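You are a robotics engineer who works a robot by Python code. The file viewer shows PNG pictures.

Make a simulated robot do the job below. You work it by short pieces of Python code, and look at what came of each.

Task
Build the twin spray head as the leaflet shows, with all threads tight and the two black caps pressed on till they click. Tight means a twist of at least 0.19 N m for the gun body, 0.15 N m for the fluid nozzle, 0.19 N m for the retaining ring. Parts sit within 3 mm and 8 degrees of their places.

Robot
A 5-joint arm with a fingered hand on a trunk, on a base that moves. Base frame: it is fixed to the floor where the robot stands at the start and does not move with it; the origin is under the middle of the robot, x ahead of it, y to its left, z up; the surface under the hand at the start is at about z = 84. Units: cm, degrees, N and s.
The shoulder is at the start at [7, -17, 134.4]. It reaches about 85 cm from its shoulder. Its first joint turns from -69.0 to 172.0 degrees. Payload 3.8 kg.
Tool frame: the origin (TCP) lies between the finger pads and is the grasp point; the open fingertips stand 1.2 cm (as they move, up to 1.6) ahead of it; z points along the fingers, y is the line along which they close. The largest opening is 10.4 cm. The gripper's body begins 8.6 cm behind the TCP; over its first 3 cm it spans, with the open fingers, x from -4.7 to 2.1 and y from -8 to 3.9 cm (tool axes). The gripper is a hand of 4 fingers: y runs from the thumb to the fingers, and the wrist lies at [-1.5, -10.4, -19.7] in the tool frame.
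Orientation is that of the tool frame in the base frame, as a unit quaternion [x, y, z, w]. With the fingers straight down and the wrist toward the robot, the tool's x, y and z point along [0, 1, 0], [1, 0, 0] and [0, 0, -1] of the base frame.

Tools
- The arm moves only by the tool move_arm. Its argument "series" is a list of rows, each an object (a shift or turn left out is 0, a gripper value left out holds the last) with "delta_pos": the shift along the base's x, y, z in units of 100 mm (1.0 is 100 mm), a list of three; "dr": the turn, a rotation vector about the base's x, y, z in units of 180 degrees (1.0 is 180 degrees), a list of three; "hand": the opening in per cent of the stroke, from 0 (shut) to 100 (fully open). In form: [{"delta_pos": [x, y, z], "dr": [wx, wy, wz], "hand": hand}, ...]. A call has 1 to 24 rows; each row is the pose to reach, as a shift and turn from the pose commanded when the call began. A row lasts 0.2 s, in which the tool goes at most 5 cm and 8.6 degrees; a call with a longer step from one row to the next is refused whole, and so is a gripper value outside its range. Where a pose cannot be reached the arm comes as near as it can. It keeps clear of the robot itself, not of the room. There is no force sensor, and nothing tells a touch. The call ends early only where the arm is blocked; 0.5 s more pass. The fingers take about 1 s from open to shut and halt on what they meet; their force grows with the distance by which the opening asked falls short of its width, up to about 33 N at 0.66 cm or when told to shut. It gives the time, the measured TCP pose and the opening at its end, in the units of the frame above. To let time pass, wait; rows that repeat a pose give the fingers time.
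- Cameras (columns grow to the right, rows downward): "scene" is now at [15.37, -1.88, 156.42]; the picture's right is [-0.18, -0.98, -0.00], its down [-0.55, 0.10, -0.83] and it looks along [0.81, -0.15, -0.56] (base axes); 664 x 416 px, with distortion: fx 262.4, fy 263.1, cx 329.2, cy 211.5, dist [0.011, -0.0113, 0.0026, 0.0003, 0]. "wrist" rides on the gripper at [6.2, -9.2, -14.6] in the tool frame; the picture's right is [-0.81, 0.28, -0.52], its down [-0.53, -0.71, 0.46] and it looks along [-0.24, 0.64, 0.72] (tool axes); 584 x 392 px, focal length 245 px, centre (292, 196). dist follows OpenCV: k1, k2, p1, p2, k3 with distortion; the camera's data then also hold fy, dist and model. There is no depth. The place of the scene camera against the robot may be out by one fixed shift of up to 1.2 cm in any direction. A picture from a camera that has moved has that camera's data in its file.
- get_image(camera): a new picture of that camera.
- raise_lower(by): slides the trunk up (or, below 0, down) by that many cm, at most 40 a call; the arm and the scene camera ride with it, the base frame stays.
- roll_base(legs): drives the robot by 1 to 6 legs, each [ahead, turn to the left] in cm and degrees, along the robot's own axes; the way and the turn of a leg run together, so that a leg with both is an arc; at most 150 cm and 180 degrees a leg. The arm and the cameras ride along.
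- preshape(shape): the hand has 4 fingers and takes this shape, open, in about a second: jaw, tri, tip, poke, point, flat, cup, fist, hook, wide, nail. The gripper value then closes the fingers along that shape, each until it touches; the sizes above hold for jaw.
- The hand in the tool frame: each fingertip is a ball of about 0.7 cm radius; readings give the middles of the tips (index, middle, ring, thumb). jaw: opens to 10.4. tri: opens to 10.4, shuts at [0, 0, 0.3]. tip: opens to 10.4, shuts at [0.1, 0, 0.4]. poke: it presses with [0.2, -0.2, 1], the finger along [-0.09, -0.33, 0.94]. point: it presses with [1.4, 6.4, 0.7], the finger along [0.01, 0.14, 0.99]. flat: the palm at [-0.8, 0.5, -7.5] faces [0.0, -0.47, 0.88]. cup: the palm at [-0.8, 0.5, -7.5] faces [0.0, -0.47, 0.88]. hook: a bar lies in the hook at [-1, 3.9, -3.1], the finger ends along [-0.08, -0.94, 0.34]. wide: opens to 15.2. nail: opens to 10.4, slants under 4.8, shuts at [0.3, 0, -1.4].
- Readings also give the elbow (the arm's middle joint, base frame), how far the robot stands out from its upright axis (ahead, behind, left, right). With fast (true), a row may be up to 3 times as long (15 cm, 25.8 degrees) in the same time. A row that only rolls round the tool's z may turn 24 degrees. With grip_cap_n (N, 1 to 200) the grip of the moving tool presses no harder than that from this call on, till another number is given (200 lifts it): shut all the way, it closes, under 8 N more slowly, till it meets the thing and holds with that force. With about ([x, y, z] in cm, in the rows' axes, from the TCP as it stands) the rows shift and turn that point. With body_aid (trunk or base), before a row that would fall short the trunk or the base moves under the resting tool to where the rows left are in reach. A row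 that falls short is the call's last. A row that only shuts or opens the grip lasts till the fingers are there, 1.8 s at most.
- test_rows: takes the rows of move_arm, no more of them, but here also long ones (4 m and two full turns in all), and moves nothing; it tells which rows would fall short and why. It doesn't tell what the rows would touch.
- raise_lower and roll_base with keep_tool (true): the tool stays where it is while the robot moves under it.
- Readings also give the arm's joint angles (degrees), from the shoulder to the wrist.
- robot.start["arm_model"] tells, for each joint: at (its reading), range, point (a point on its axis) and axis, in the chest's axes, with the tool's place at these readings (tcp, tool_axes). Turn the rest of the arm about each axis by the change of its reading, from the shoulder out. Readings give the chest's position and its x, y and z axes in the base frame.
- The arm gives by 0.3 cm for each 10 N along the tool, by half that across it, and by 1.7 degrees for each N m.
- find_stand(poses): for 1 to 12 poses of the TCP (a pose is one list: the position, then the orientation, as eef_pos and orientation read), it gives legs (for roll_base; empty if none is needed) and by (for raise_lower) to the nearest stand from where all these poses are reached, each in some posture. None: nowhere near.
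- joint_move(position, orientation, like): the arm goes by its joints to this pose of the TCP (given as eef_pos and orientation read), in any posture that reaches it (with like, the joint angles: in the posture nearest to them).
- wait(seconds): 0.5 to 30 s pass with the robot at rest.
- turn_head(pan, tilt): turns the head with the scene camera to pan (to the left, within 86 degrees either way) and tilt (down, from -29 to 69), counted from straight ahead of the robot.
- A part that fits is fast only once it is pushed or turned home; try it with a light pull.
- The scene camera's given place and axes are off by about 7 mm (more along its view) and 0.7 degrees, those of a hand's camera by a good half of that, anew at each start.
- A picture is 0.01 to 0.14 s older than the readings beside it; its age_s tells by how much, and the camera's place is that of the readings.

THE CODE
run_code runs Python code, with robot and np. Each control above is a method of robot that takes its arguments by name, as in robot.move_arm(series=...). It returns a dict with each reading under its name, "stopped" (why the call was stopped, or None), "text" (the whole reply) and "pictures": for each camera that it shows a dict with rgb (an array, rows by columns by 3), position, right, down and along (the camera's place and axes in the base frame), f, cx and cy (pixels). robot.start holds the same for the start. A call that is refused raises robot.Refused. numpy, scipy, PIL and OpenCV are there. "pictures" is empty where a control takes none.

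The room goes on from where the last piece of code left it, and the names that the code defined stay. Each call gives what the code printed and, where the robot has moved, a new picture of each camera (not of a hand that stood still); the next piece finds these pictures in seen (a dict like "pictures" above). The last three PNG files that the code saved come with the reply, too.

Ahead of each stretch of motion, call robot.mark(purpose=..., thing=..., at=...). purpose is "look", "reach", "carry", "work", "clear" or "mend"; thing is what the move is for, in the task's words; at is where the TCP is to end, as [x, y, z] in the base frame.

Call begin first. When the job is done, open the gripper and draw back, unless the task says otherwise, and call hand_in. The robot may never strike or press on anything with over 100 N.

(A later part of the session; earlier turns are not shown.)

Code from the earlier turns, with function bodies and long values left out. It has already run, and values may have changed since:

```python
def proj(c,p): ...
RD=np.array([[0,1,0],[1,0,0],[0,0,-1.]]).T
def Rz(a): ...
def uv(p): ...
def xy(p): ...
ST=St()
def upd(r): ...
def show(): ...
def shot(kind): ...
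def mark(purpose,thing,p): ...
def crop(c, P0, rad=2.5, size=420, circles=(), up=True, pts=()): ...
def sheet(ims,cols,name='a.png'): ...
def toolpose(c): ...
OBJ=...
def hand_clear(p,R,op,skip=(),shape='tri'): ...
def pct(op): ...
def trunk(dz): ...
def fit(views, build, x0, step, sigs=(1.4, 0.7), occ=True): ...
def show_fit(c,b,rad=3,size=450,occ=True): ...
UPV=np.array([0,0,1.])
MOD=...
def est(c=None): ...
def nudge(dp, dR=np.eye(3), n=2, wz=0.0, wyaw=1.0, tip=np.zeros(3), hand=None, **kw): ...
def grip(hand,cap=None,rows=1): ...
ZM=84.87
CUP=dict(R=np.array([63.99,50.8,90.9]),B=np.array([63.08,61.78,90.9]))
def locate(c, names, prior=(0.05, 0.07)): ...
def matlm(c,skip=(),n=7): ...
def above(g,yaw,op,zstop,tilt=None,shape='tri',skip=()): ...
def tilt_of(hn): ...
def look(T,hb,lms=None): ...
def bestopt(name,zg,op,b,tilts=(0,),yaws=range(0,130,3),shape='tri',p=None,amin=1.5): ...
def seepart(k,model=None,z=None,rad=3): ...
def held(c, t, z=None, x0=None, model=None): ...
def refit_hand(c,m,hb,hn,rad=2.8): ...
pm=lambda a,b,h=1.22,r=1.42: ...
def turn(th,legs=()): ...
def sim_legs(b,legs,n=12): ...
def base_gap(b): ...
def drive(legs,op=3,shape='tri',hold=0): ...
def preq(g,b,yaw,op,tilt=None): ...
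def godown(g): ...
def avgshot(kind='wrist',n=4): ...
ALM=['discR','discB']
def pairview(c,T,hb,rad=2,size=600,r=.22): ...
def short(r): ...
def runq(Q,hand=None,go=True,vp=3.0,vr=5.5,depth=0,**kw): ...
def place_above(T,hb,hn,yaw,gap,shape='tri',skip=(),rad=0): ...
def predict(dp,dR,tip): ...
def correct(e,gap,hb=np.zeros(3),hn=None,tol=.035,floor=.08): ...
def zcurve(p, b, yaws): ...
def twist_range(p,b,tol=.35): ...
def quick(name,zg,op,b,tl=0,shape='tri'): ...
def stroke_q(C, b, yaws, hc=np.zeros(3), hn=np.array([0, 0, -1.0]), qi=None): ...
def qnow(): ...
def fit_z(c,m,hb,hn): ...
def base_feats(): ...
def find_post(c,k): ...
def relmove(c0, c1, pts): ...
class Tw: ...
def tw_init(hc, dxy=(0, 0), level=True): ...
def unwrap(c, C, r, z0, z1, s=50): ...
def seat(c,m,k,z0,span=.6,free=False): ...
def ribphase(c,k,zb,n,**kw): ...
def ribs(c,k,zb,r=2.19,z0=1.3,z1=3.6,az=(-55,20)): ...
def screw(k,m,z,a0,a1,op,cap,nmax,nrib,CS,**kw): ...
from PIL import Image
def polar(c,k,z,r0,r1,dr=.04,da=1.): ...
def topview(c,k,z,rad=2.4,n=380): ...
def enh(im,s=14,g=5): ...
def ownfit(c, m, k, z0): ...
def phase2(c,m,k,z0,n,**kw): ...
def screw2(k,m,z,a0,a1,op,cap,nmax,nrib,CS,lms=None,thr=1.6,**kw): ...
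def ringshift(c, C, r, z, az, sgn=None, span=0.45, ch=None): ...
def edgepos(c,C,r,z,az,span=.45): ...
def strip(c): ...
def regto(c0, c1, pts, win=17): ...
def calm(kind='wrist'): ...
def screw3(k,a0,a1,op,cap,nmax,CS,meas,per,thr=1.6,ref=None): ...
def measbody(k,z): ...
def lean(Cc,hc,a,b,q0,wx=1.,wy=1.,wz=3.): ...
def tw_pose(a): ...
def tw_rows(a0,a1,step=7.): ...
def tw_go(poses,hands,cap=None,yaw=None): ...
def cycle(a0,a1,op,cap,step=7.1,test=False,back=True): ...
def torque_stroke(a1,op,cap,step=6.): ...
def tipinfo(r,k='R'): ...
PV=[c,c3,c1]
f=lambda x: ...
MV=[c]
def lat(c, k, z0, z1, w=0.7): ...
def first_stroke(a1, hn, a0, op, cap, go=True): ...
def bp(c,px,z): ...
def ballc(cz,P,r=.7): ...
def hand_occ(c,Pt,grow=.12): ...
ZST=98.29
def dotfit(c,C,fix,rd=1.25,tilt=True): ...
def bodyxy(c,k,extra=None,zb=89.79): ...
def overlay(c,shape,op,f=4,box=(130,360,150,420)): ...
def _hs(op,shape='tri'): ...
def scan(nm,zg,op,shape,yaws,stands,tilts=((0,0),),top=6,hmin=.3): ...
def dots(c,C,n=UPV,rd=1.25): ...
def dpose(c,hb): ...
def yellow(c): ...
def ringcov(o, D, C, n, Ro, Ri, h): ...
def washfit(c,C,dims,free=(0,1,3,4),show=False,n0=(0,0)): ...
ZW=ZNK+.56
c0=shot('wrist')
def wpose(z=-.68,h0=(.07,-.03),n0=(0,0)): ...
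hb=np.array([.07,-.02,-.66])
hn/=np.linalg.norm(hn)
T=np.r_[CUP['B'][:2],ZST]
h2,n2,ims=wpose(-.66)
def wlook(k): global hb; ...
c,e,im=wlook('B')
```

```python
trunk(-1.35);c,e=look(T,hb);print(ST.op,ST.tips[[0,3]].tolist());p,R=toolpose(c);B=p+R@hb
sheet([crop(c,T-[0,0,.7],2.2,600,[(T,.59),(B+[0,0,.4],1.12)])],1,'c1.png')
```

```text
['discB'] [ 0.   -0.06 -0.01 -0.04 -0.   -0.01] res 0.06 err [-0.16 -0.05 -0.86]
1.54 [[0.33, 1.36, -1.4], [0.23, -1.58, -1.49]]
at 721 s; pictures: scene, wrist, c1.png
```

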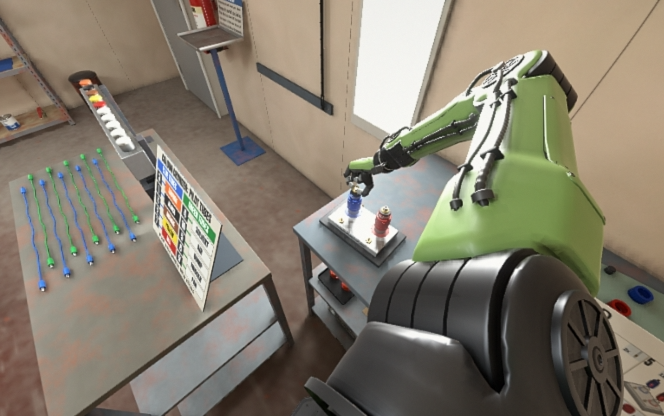

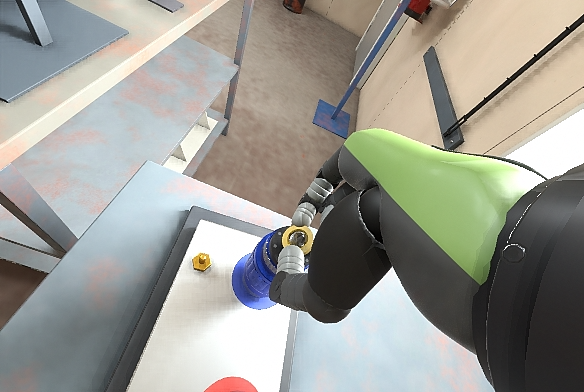

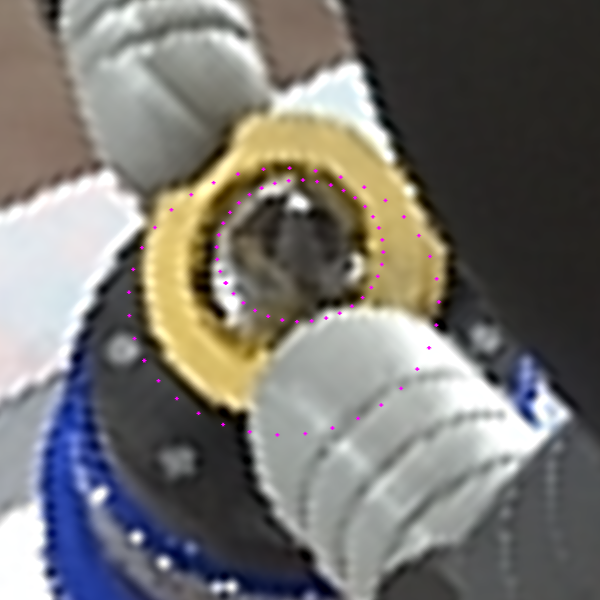

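```python
cc=avgshot('wrist',4);locate(cc,ALM);p,R=toolpose(cc);print(bodyxy(cc,'B'),p,ST.b)
ims=[]
for z in (-.7,-.5,-.3):
    x,cst,im=washfit(cc,T+[0,0,z],(1.12,.7,.4),(0,1,3,4),n0=(-.4,-.1));print(z,(x[:3]-T).round(2),np.degrees(np.arctan(x[3:5])).round(1),cst,'tool',(R.T@(x[:3]-p)).round(2))
    n=np.r_[x[3:5],1];n/=np.linalg.norm(n);ims.append(crop(cc,T-[0,0,.3],1.9,500,[(x[:3]+.4*n,1.12,n),(x[:3]+.4*n,.7,n),(T,.59)]))
s=avgshot('scene',6);ims+=[crop(cc,T-[0,0,.3],1.9,500),crop(s,T,4,500),im[:1].repeat(500,0)[:,:1].repeat(500,1)]
print([(p+R@ST.tips[i]-T).round(2) for i in (0,3)])
sheet(ims,3,'a.png')
```

```text
(array([0.  , 0.04]), np.float64(1.34)) [62.79 61.7  96.77] [ 13.06  13.59  99.45 137.41]
-0.7 [ 0.03  0.13 -0.7 ] [-1.9 -0.4] 9.81 tool [-0.15  0.19 -0.87]
-0.5 [-0.    0.06 -0.5 ] [ -0.8 -10.2] 12.05 tool [-0.09  0.11 -1.06]
-0.3 [-0.05 -0.05 -0.3 ] [ -0.5 -11.8] 14.26 tool [-0.02 -0.01 -1.25]
[array([-0.26,  1.35, -0.15]), array([-0.37, -1.59,  0.05])]
at 721 s; pictures: a.png
```

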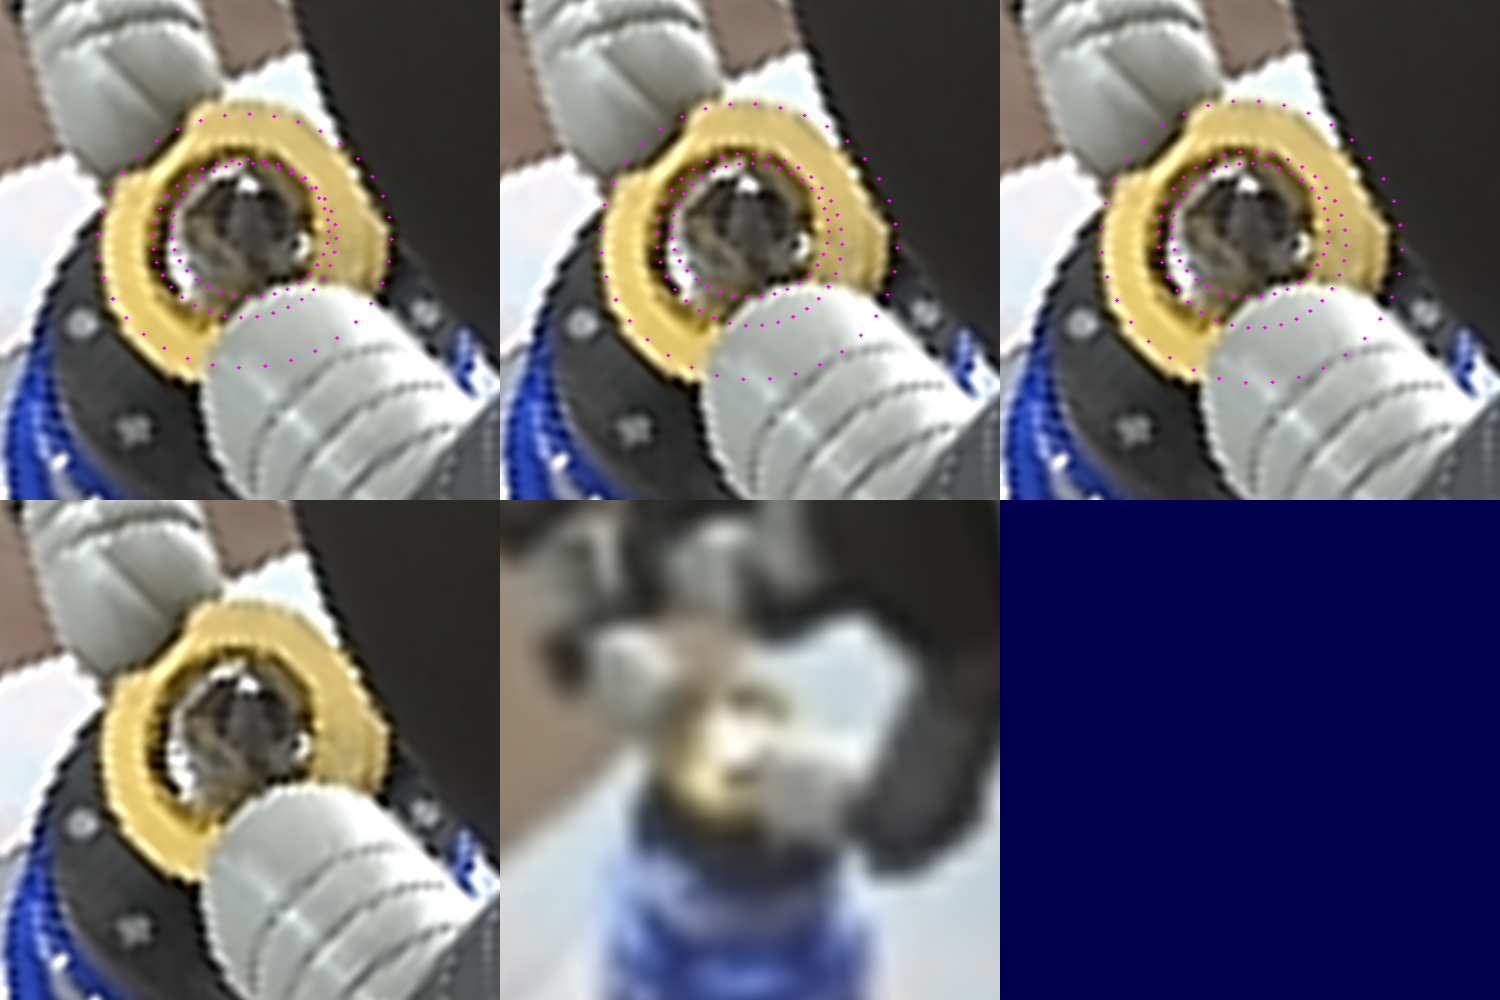

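```python
mark('mend','yellow washer',ST.p+[.2,0,.3])
trunk(.6);d,_=nudge([.15,0,0],n=1,tip=hb,wz=1,wyaw=.1)
def wfull(z0):
    cc=avgshot('wrist',3);locate(cc,ALM);est(cc);p,R=toolpose(cc);print(bodyxy(cc,'B'),p.round(2),ST.op,[(p+R@ST.tips[i]-T).round(2) for i in (0,3)])
    x,cst,im=washfit(cc,T+[0,0,z0],(1.12,.7,.4),(0,1,3,4),n0=(-.2,0));print((x[:3]-T).round(2),np.degrees(np.arctan(x[3:5])).round(1),cst,'tool',(R.T@(x[:3]-p)).round(2))
    sheet([crop(cc,T-[0,0,.3],1.9,600,[(T,.59)]),crop(cc,T-[0,0,.3],1.9,600)],2,'a.png')
wfull(-.3)
```

```text
(array([0.01, 0.04]), np.float64(1.31)) [62.98 61.76 97.06] 1.42 [array([-0.06,  1.4 ,  0.14]), array([-0.19, -1.53,  0.35])]
[ 0.05  0.12 -0.3 ] [ 15.1 -34.8] 7.85 tool [ 0.03  0.11 -0.94]
at 723 s; pictures: scene, wrist, a.png
```

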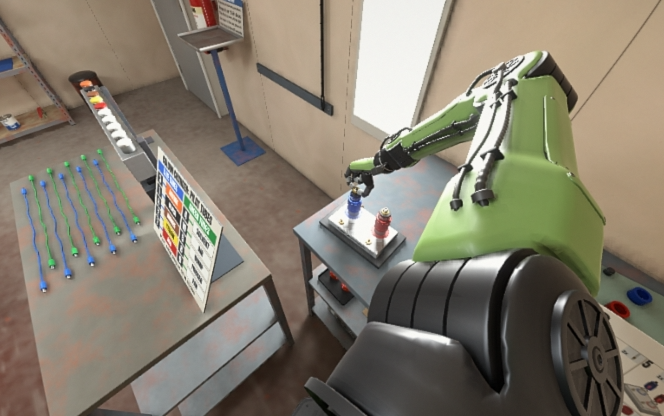

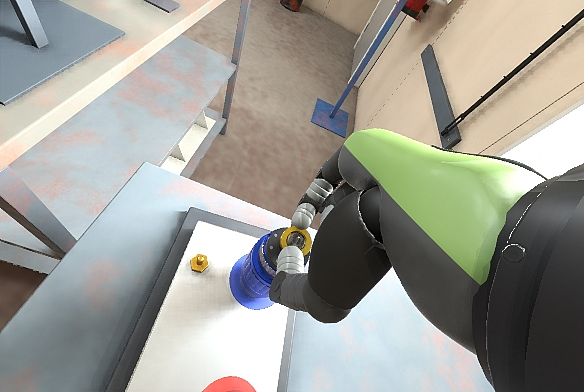

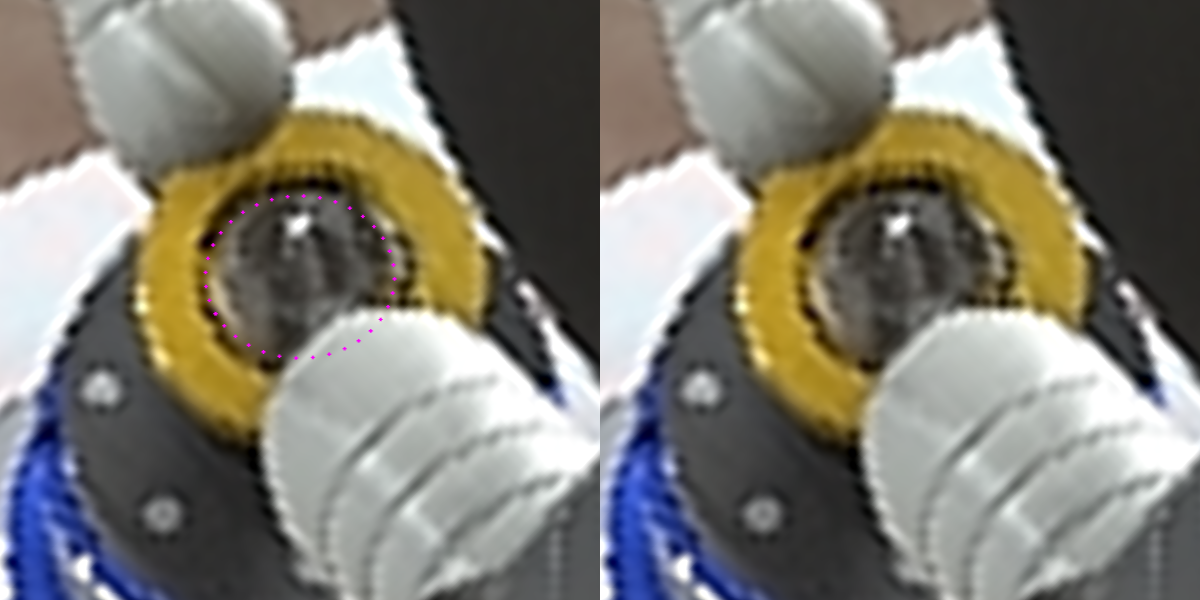

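```python
trunk(-.7);wfull(-.9)
```

```text
(array([0.01, 0.04]), np.float64(1.26)) [63.02 61.81 96.27] 1.42 [array([-0.02,  1.46, -0.65]), array([-0.15, -1.47, -0.44])]
[ 0.11  0.11 -0.9 ] [ -6.8 -28.2] 14.72 tool [ 0.03  0.04 -1.13]
at 724 s; pictures: scene, wrist, a.png
```

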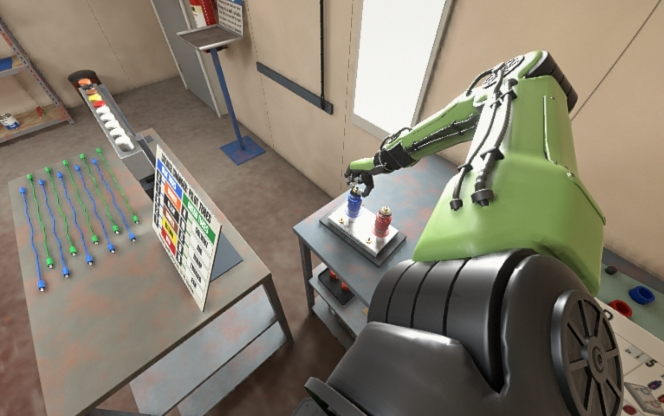

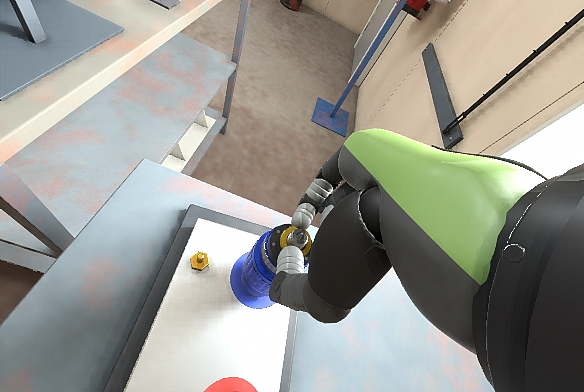

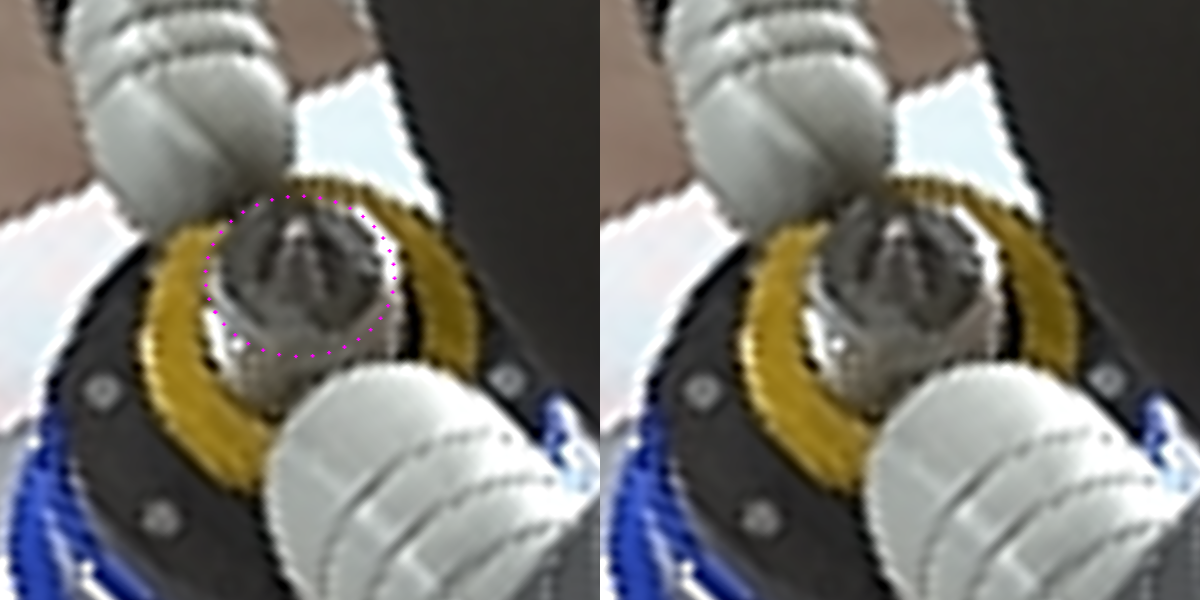

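```python
mark('clear','yellow washer',ST.p+[0,0,148.3-ST.b[3]])
grip(pct(3.2));trunk(148.3-ST.b[3]);show();OBJ['cupB']=('cupWash',*OBJ['cupB'][1:])
c=avgshot('wrist');print(locate(c,ALM));PV.append(c)
print(seat(c,MOD['wash'],'B',ZW),seat(c,MOD['body'],'B',89.8))
s=avgshot('scene',6)
sheet([crop(c,np.r_[CUP[k][:2],97.2],2.5,500,[(np.r_[CUP[k][:2],ZST],.59),(np.r_[CUP[k][:2],ZW+.4],1.12),(np.r_[CUP[k][:2],ZW],1.12)]) for k in 'BR']+[crop(s,np.r_[CUP[k][:2],96.2],4,500) for k in 'BR'],2,'c1.png')
```

```text
t 726.8 p [ 63.08  61.73 107.31] yaw 84.9 z-axis [-10.25  -1.66] q [-54.4  96.8  77.6  12.2 114.6] b [ 13.12  13.68  99.46 148.28] op 3.25 stop None
(['discR', 'discB'], array([-0.08, -0.06,  0.01, -0.07,  0.07,  0.02]), array([ 0.09,  0.15, -0.3 , -0.11]))
(np.float64(97.12), np.float64(1.47)) (np.float64(89.885), np.float64(1.26))
at 727 s; pictures: scene, wrist, c1.png
```

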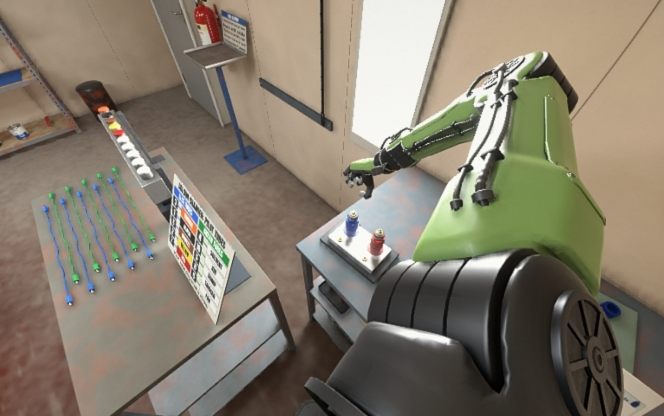

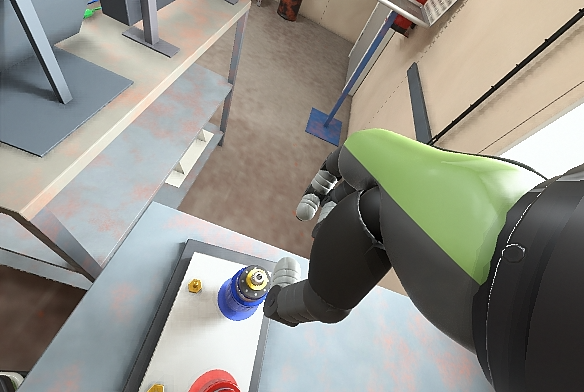

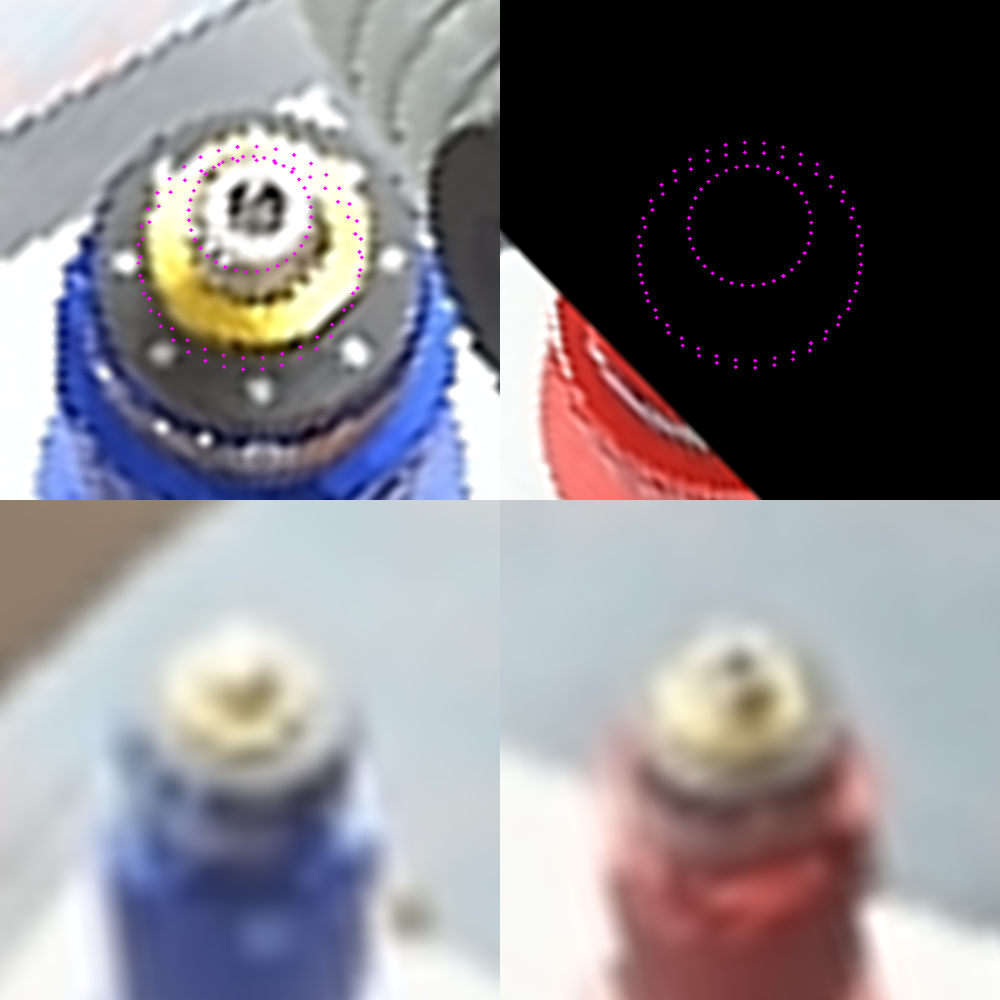

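```python
ims=[]
for nm,h in (('nozA',1.),('nozB',1.),('acB',2.2),('acA',2.2)):
    P=np.r_[OBJ[nm][1:3],ZM+h];L_=[]
    for i,v in enumerate(MV+[c0]):
        u=np.ravel(proj(v,xy(P)))
        if 15<u[0]<570 and 15<u[1]<380 and not hand_occ(v,P[None],.6)[0]: L_.append((np.linalg.norm(uv(v['position'])-P),i))
    L_.sort();print(nm,[(round(d),i) for d,i in L_]);row=[crop((MV+[c0])[i],P,1.9 if h<2 else 2.8,360) for d,i in L_[:4]]
    ims+=row+[np.zeros((360,360,3),np.uint8)]*(4-len(row))
sheet(ims,4,'a.png')
```

```text
nozA [(16, 6), (22, 2), (39, 5)]
nozB [(25, 4), (30, 2), (41, 5)]
acB [(24, 2), (39, 5)]
acA []
at 727 s; pictures: a.png
```

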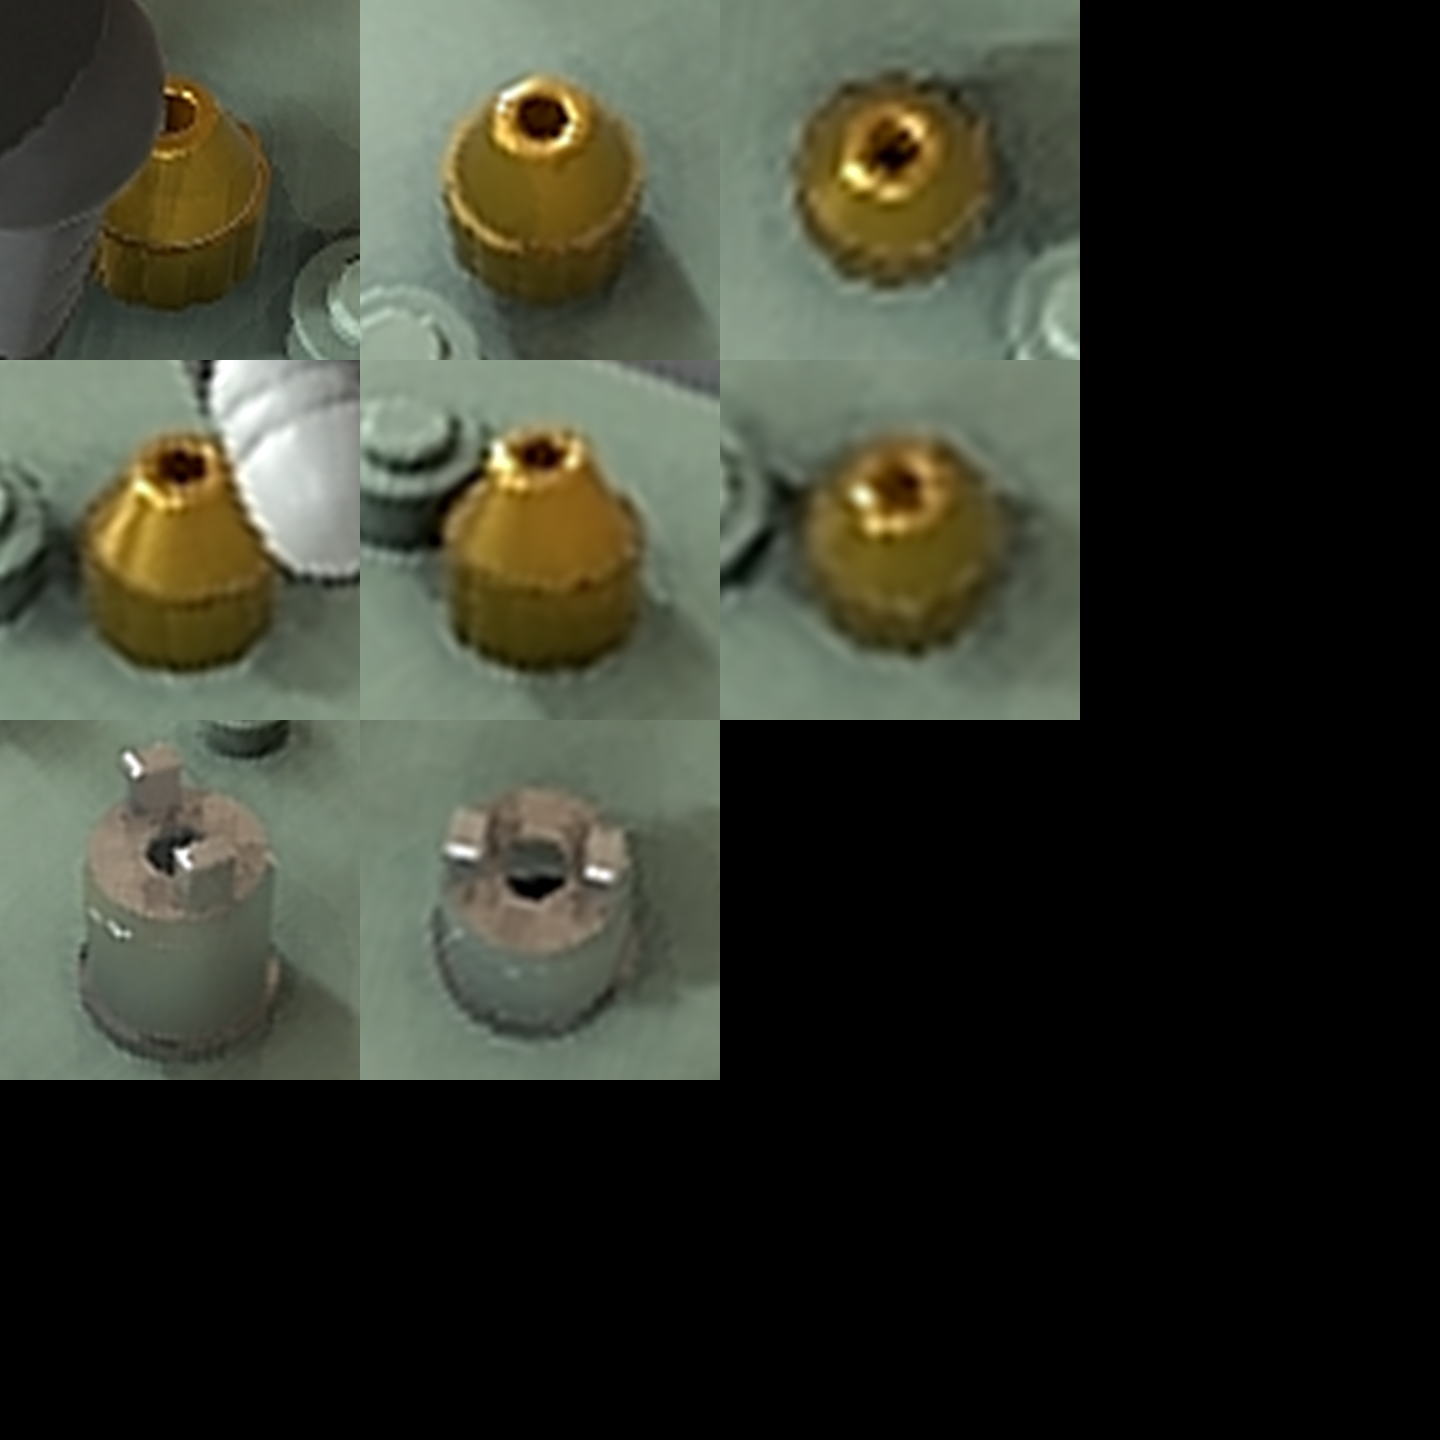

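```python
zg=ZM+1.2
for nm in ('nozA','nozB'):
    p=np.array([*OBJ[nm][1:3],zg]);print(nm,[(a,round(float(h[0]),1),h[1]) for a in range(0,100,8) for h in [hand_clear(p,Rz(a)@RD,2.9,[nm],'tri')]])
o=scan('nozA',zg,2.9,'tri',range(44,76,4),[(13.1,v,h) for v in (13.7,) for h in (52,57,62,67)],top=0,hmin=.1);print([(x[4][1:],x[2],x[0],x[1]) for x in o[:12]])
o=scan('nozA',zg,2.9,'tri',range(44,76,4),[(13.1,v,h) for v in (6,) for h in (52,57,62,67)],top=0,hmin=.1);print([(x[4][1:],x[2],x[0],x[1]) for x in o[:6]])
```

```text
nozA [(0, -0.6, 'peg0'), (8, -0.6, 'peg0'), (16, -0.6, 'peg0'), (24, -0.3, 'peg0'), (32, -0.2, 'peg0'), (40, 0.0, 'peg0'), (48, 0.3, 'peg0'), (56, 0.5, 'acB'), (64, 0.7, 'acB'), (72, 0.8, 'acB'), (80, 0.9, 'acB'), (88, 1.0, 'acB'), (96, 1.2, 'acB')]
nozB [(0, 1.2, 'peg2'), (8, 0.9, 'peg2'), (16, 0.6, 'peg2'), (24, 0.3, 'peg2'), (32, 0.0, 'peg2'), (40, -0.3, 'peg2'), (48, -0.4, 'peg2'), (56, -0.6, 'peg2'), (64, -0.7, 'peg2'), (72, -0.6, 'peg2'), (80, -0.4, 'peg2'), (88, -0.4, 'peg2'), (96, -0.6, 'peg2')]
[((13.7, 57), 52, 2.6, 0.4), ((13.7, 62), 52, 2.6, 0.4), ((13.7, 52), 48, 2.7, 0.3), ((13.7, 57), 48, 2.9, 0.3), ((13.7, 62), 48, 2.9, 0.3), ((13.7, 67), 48, 2.7, 0.3), ((13.7, 67), 52, 2.4, 0.4), ((13.7, 62), 56, 2.2, 0.5), ((13.7, 52), 44, 2.9, 0.1), ((13.7, 57), 44, 3.1, 0.1), ((13.7, 62), 44, 3.1, 0.1), ((13.7, 67), 44, 2.8, 0.1)]
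[((6, 62), 64, 2.6, 0.7), ((6, 67), 64, 2.7, 0.7), ((6, 57), 60, 2.6, 0.6), ((6, 62), 60, 3.0, 0.6), ((6, 67), 60, 3.1, 0.6), ((6, 62), 68, 2.3, 0.8)]
at 727 s; pictures: none, as the robot has not moved
```

```python
g=np.array([*OBJ['nozA'][1:3],zg]);mark('reach','fluid nozzle',g)
upd(robot.preshape(shape='tri'))
drive([[0,60-ST.b[2]]],op=10)
above(g,54,2.9,90.3,skip=['nozA']);print(ST.tips.tolist())
c,x=seepart('nozA',rad=2.5);MV.append(c)
```

```text
drive: arm 9.9 base 0.9 hand 7.8 [ 13.08  13.67  60.   148.28]
   landed [ 13.09  13.71  59.87 148.28] None
trunk 123.8 [-53.26  91.91  52.96  33.52  96.6 ] arm clear 2.4 hand (np.float64(0.4899530647413124), 'peg0')
t 734.8 p [90.22  7.7  90.4 ] yaw 53.9 z-axis [0.14 0.21] q [-53.1  91.9  53.1  33.2  96.5] b [ 13.08  13.73  59.9  128.14] op 3.08 stop None
[[0.91, 2.21, 0.43], [-0.89, 2.17, 0.37], [-2.44, -0.66, -5.51], [0.01, -2.21, 0.29]]
1 [-0.    0.03  0.01  0.02 -0.    0.01] tcp [90.28  7.53 90.45] nozA [90.32  7.37] map [90.2   7.34] score 1.11
at 735 s; pictures: scene, wrist, c1.png
```

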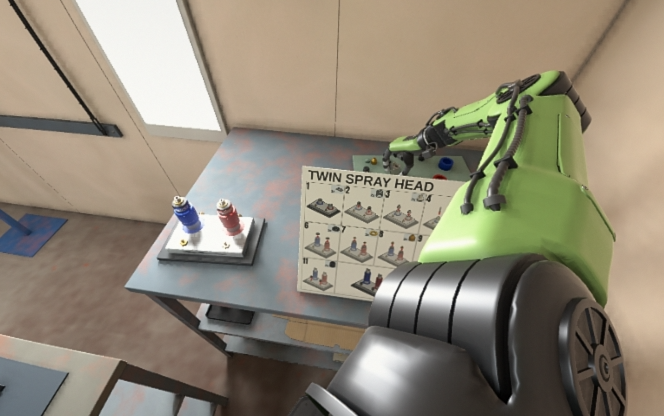

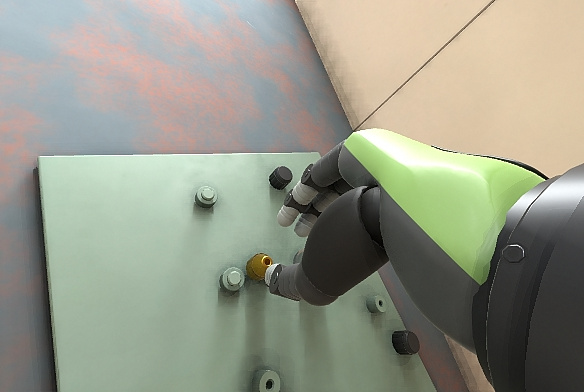

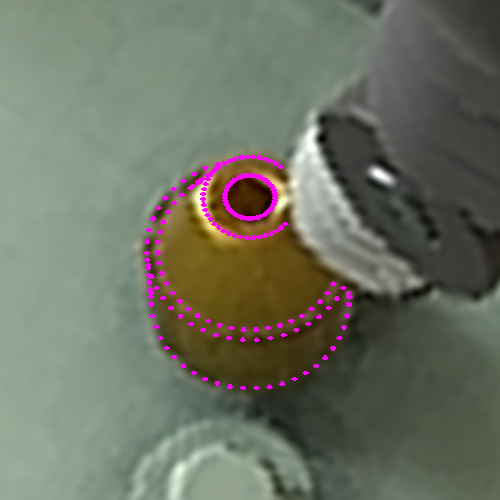

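```python
g=np.r_[x+[-.03,0],zg]-ST.Re@np.array([-.03,.1,0]);godown(g)
c=shot('wrist');r=locate(c,matlm(c,['nozA']));est(c);print(r[0],r[1],ST.pe,g,ST.tips.tolist())
hb,hn,xx,s=held(c,'noz',x0=x);print(hb,xx,s)
sheet([show_fit(c,(*MOD['noz'],np.r_[xx,ZM],UPV),3,600)],1,'c1.png')
```

```text
t 737.1 p [90.06  7.31 85.97] yaw 53.9 z-axis [0.14 0.21] q [-53.1  91.4  53.1  33.3  96.1] b [ 13.04  13.76  59.9  124.01] op 3.07 stop None
['capA'] [ 0.04  0.02  0.16  0.02 -0.06  0.01] [90.08  7.2  86.09] [90.21  7.3  86.07] [[0.91, 2.21, 0.43], [-0.89, 2.17, 0.37], [-2.44, -0.66, -5.51], [0.01, -2.21, 0.29]]
[-0.07  0.22  1.22] [90.26  7.34] 1.0686472888421532
at 737 s; pictures: scene, wrist, c1.png
```

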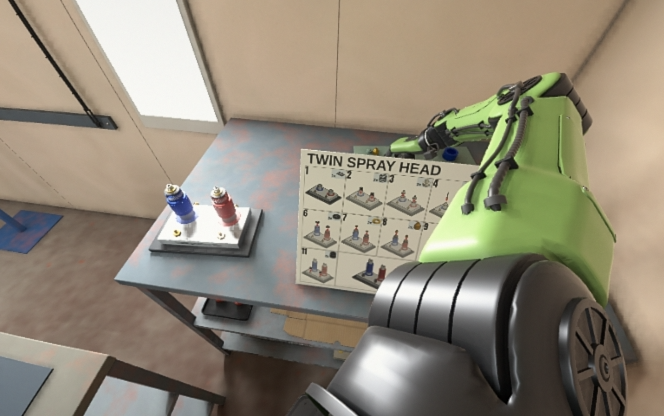

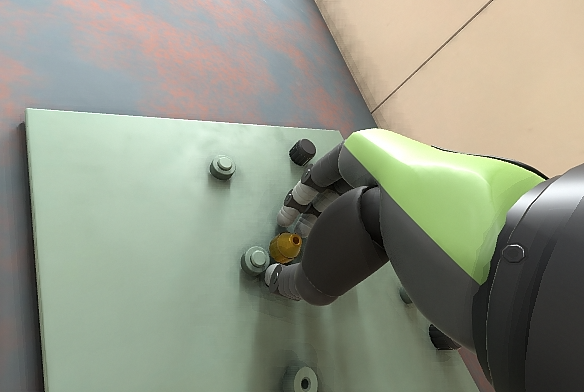

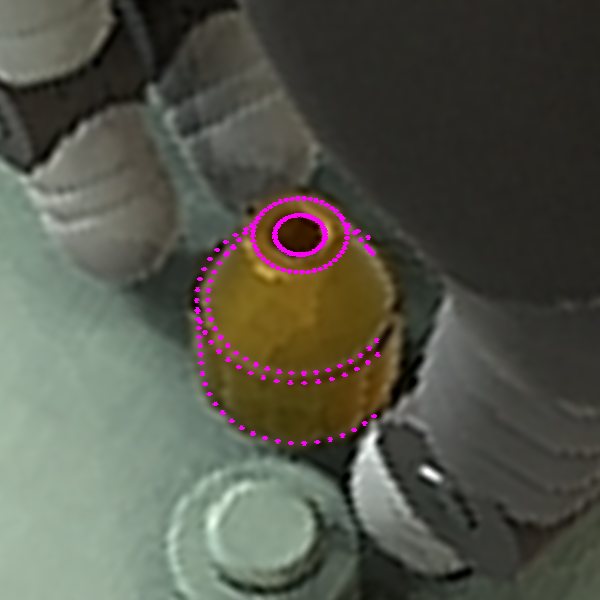

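```python
cpre=c;grip(0,6,rows=3);c0=shot('wrist');locate(c0,matlm(c0,['nozA']));hb,hn,xx,s=held(c0,'noz',x0=xx);print(ST.op,ST.tips[[0,1,3]].tolist(),hb,xx,s,toolpose(c0)[0],ST.p)
mark('carry','fluid nozzle',np.r_[CUP['R'][:2],98.8])
trunk(148.3-ST.b[3]);c=avgshot('wrist',3);print(ST.op,ST.tips[[0,1,3]].tolist());MV.append(c)
x,ims=refit_hand(c,MOD['noz'],hb,hn,2.4);sheet([show_fit(c0,(*MOD['noz'],np.r_[xx,ZM],UPV),2.4,500)]+ims,3,'c1.png')
```

```text
1.45 [[0.87, 1.13, 0.37], [-0.94, 1.41, 0.35], [-0.05, -1.79, 0.33]] [-0.06 -0.07  1.26] [90.08  7.13] 1.1583049161877434 [90.08  7.22 86.13] [90.06  7.31 85.99]
1.45 [[0.87, 1.13, 0.37], [-0.77, 1.32, 0.39], [0.0, -1.72, 0.21]]
in hand: was [-0.06 -0.07 -0.    0.  ] free [-0.1  -0.07  0.02  0.1 ] 1.42 no tilt [-0.08  0.05] 1.45
at 742 s; pictures: scene, wrist, c1.png
```

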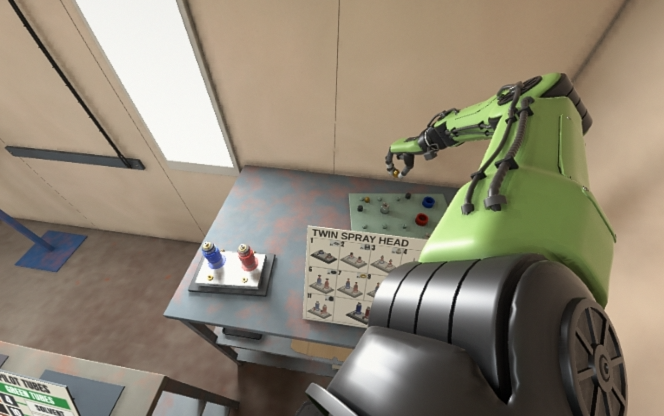

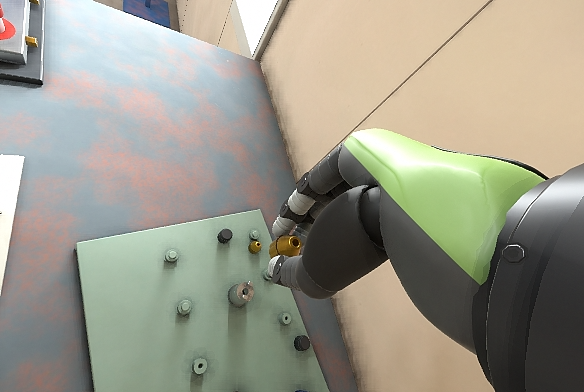

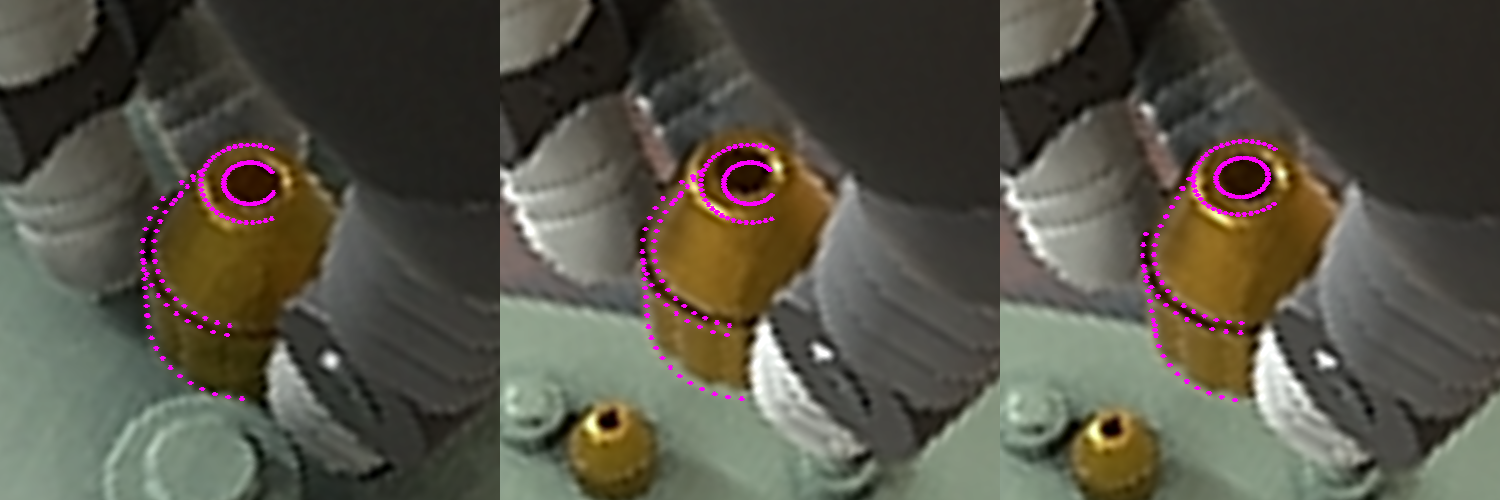

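```python
OBJ.pop('nozA')
def nozm(x): return ([(0,x[0],x[1],x[1]),(x[0],x[2],x[3],x[4])],[(x[2],x[5])])
vs=[MV[2],cpre];Cs=[np.r_[OBJ['nozB'][1:3],ZM]]
xs=[]
for v,c0_ in ((MV[2],(90.2,7.34)),(cpre,(90.26,7.34))):
    y,s=fit([v],lambda y:(*nozm(y[2:]),np.r_[y[:2],ZM],UPV),[*c0_,1.1,1.04,2.1,.92,.5,.24],.03,sigs=(.9,.6));print(y.round(3),round(s,2));xs.append(y[2:])
hb=np.array([-.04,-.1,1.15]);hn=np.array([.01,.07,-1.]);hn/=np.linalg.norm(hn)
drive([[0,89.7-ST.b[2]]],op=1.5)
T=np.r_[CUP['R'][:2],ZST]
place_above(T,hb,hn,96,1.1,rad=1.1)
c,e=look(T,hb);print(ST.tips[[0,1,3]].tolist(),ST.op,bodyxy(c,'R'))
x,ims=refit_hand(c,MOD['noz'],hb,hn,2.4);sheet(ims+[crop(c,T,2.4,500,[(T,.59),(np.r_[T[:2],ZW+.4],1.12)])],3,'c1.png')
```

```text
[90.22  7.33  1.1   0.98  2.22  0.98  0.27  0.28] 1.51
[90.17  7.33  1.2   0.95  2.28  0.95  0.33  0.26] 1.27
drive: arm 15.5 base 0.8 hand 20.6 [ 13.18  13.71  89.7  148.11]
   landed [ 13.1   13.7   89.33 148.2 ] None
trunk 143.2 [-49.44  87.55  90.74   4.1   82.85] arm clear 5.2
t 747.1 p [ 63.79  50.83 100.47] yaw 96.3 z-axis [-1.24  3.94] q [-49.4  87.6  90.6   4.6  82.8] b [ 13.14  13.75  89.28 144.27] op 1.39 stop None
['discR', 'discB'] [ 0.14 -0.04 -0.02 -0.06 -0.04 -0.02] res 0.18 err [0.02 0.04 1.2 ]
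[[0.87, 1.13, 0.37], [-0.89, 1.28, 0.43], [0.0, -1.72, 0.21]] 1.39 (array([ 0.01, -0.04]), np.float64(1.28))
in hand: was [-0.04 -0.1   0.01  0.07] free [-0.13  0.01 -0.    0.01] 1.92 no tilt [-0.14 -0.07] 1.88
at 747 s; pictures: scene, wrist, c1.png
```

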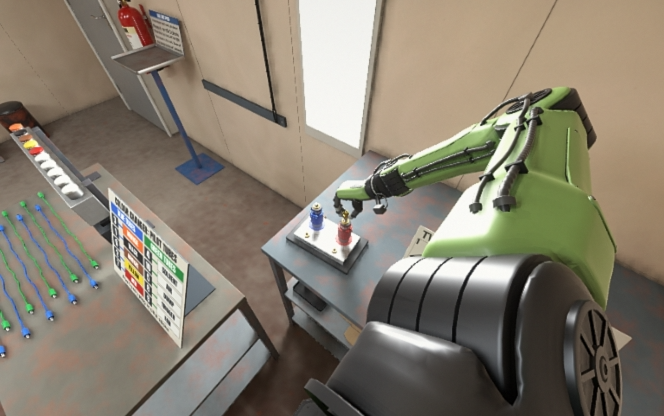

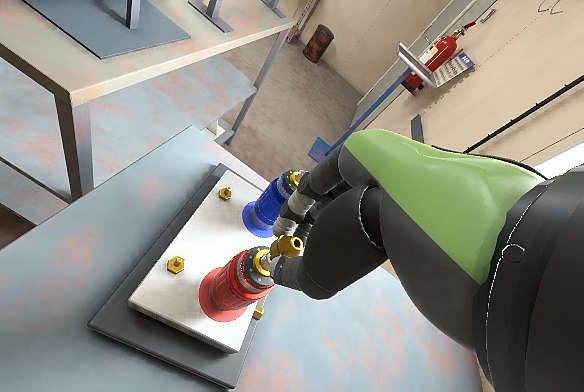

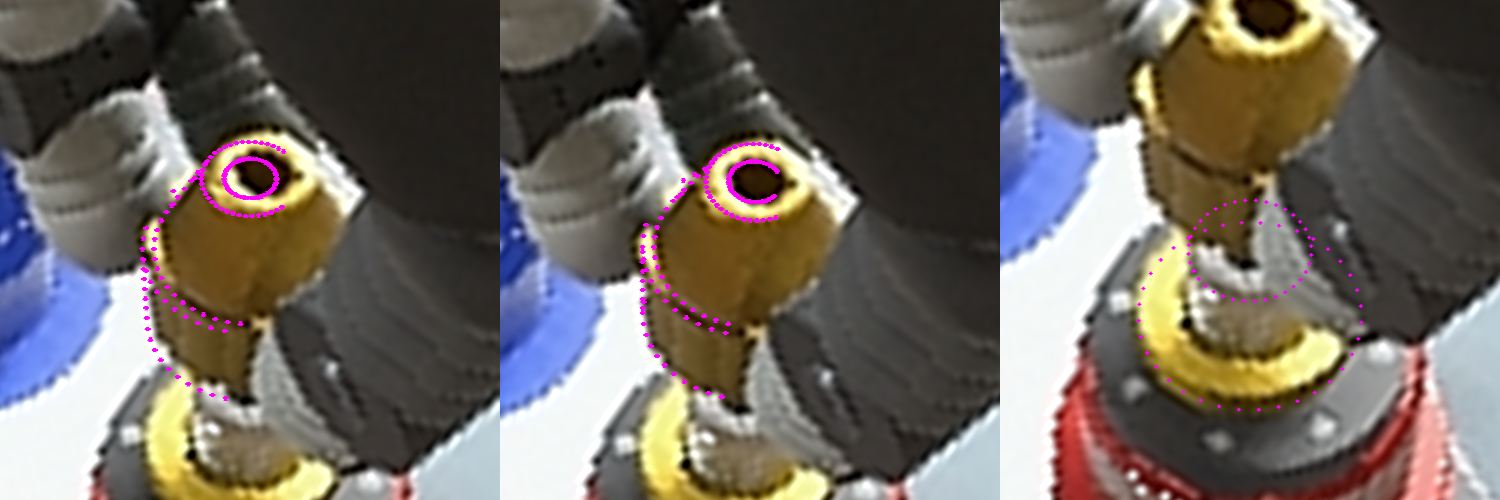

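```python
NZ=([(0,1.12,1.02,1.02),(1.12,2.2,.94,.46)],[(2.2,.26)],((2.2,.46),))
cc=avgshot('wrist',3);locate(cc,ALM);ims=[]
for v,zb in ((cpre,1.17),(c0,1.17),(MV[-1],1.15),(cc,1.15)):
    p,R=toolpose(v);f=lambda x:(NZ[0],NZ[1],p+R@np.array([x[0],x[1],zb]),R@np.array([x[2],x[3],-1.]),NZ[2])
    x,s=fit([v],f,[-.08,.15 if v is cpre else -.03,0,0],[.04,.04,.02,.02],sigs=(1.2,.7));print(x.round(3),round(s,2),'top',(x[:2]+2.2*x[2:]).round(3));ims+=[show_fit(v,f(x),1.9,380)]
ims+=[crop(v,toolpose(v)[0]+toolpose(v)[1]@np.array([-.08,0,.1]),1.9,380) for v in (cpre,c0,MV[-1],cc)]
sheet(ims,4,'a.png')
```

```text
[-0.05  0.11  0.03  0.03] 1.16 top [0.01 0.18]
[-0.03 -0.13  0.01 -0.03] 1.2 top [-0.01 -0.19]
[-0.1  -0.13  0.04  0.05] 1.44 top [-0.01 -0.01]
[-0.11  0.01 -0.01 -0.01] 1.84 top [-0.13 -0.02]
at 747 s; pictures: a.png
```

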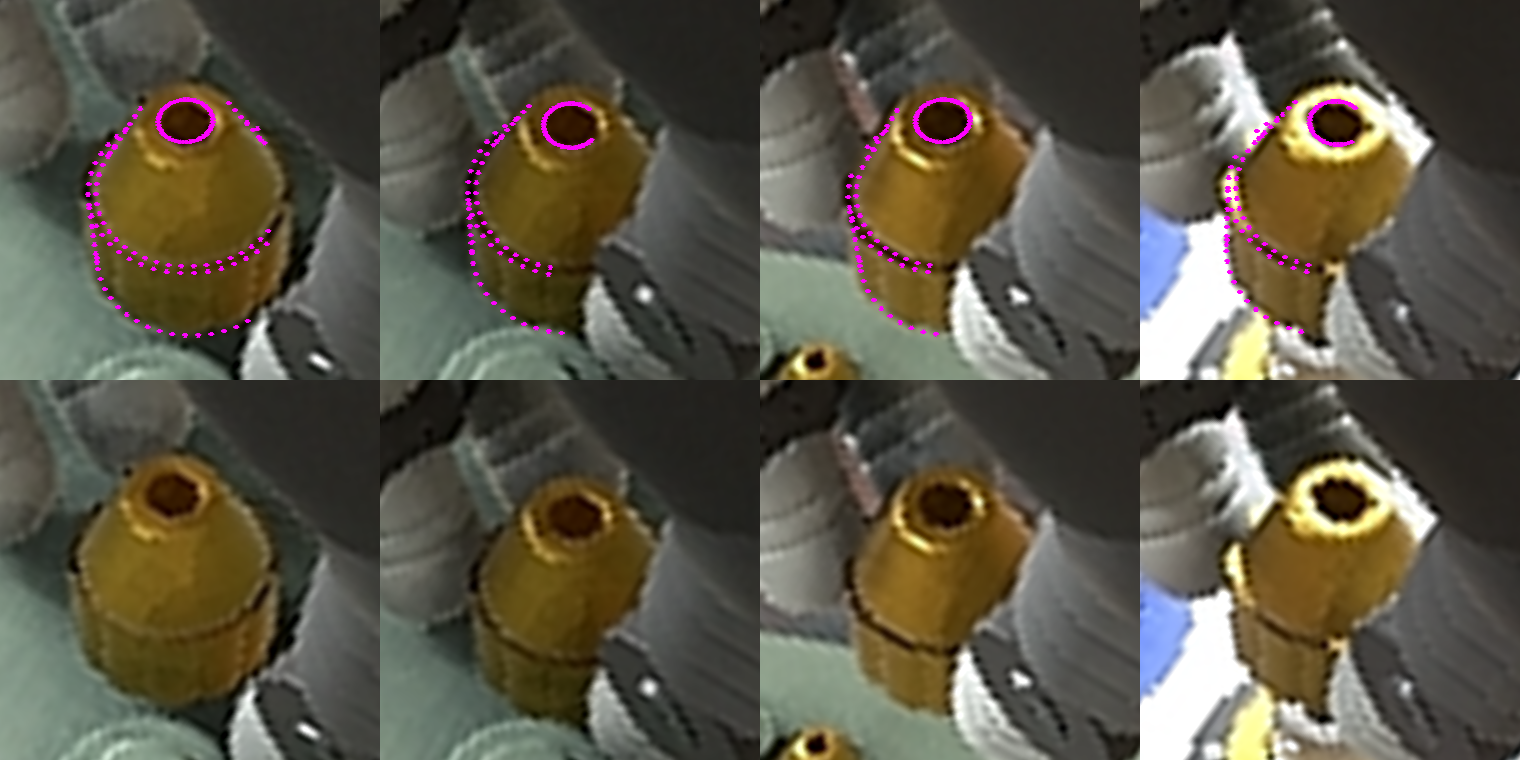

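```python
def raw(v,box=(212,282,258,328),f=10,g=.7):
    a=np.array(Image.fromarray(v['rgb'][box[0]:box[1],box[2]:box[3]]).resize(((box[3]-box[2])*f,(box[1]-box[0])*f),Image.LANCZOS));a=np.clip(255*(a/255.)**g,0,255).astype(np.uint8).copy()
    a[::100]=(0,255,255);a[:,::100]=(0,255,255);return a
sheet([raw(v,(215,285,258,313)) for v in (c0,MV[-1],cc)],3,'a.png')
```

```text
at 747 s; pictures: a.png
```

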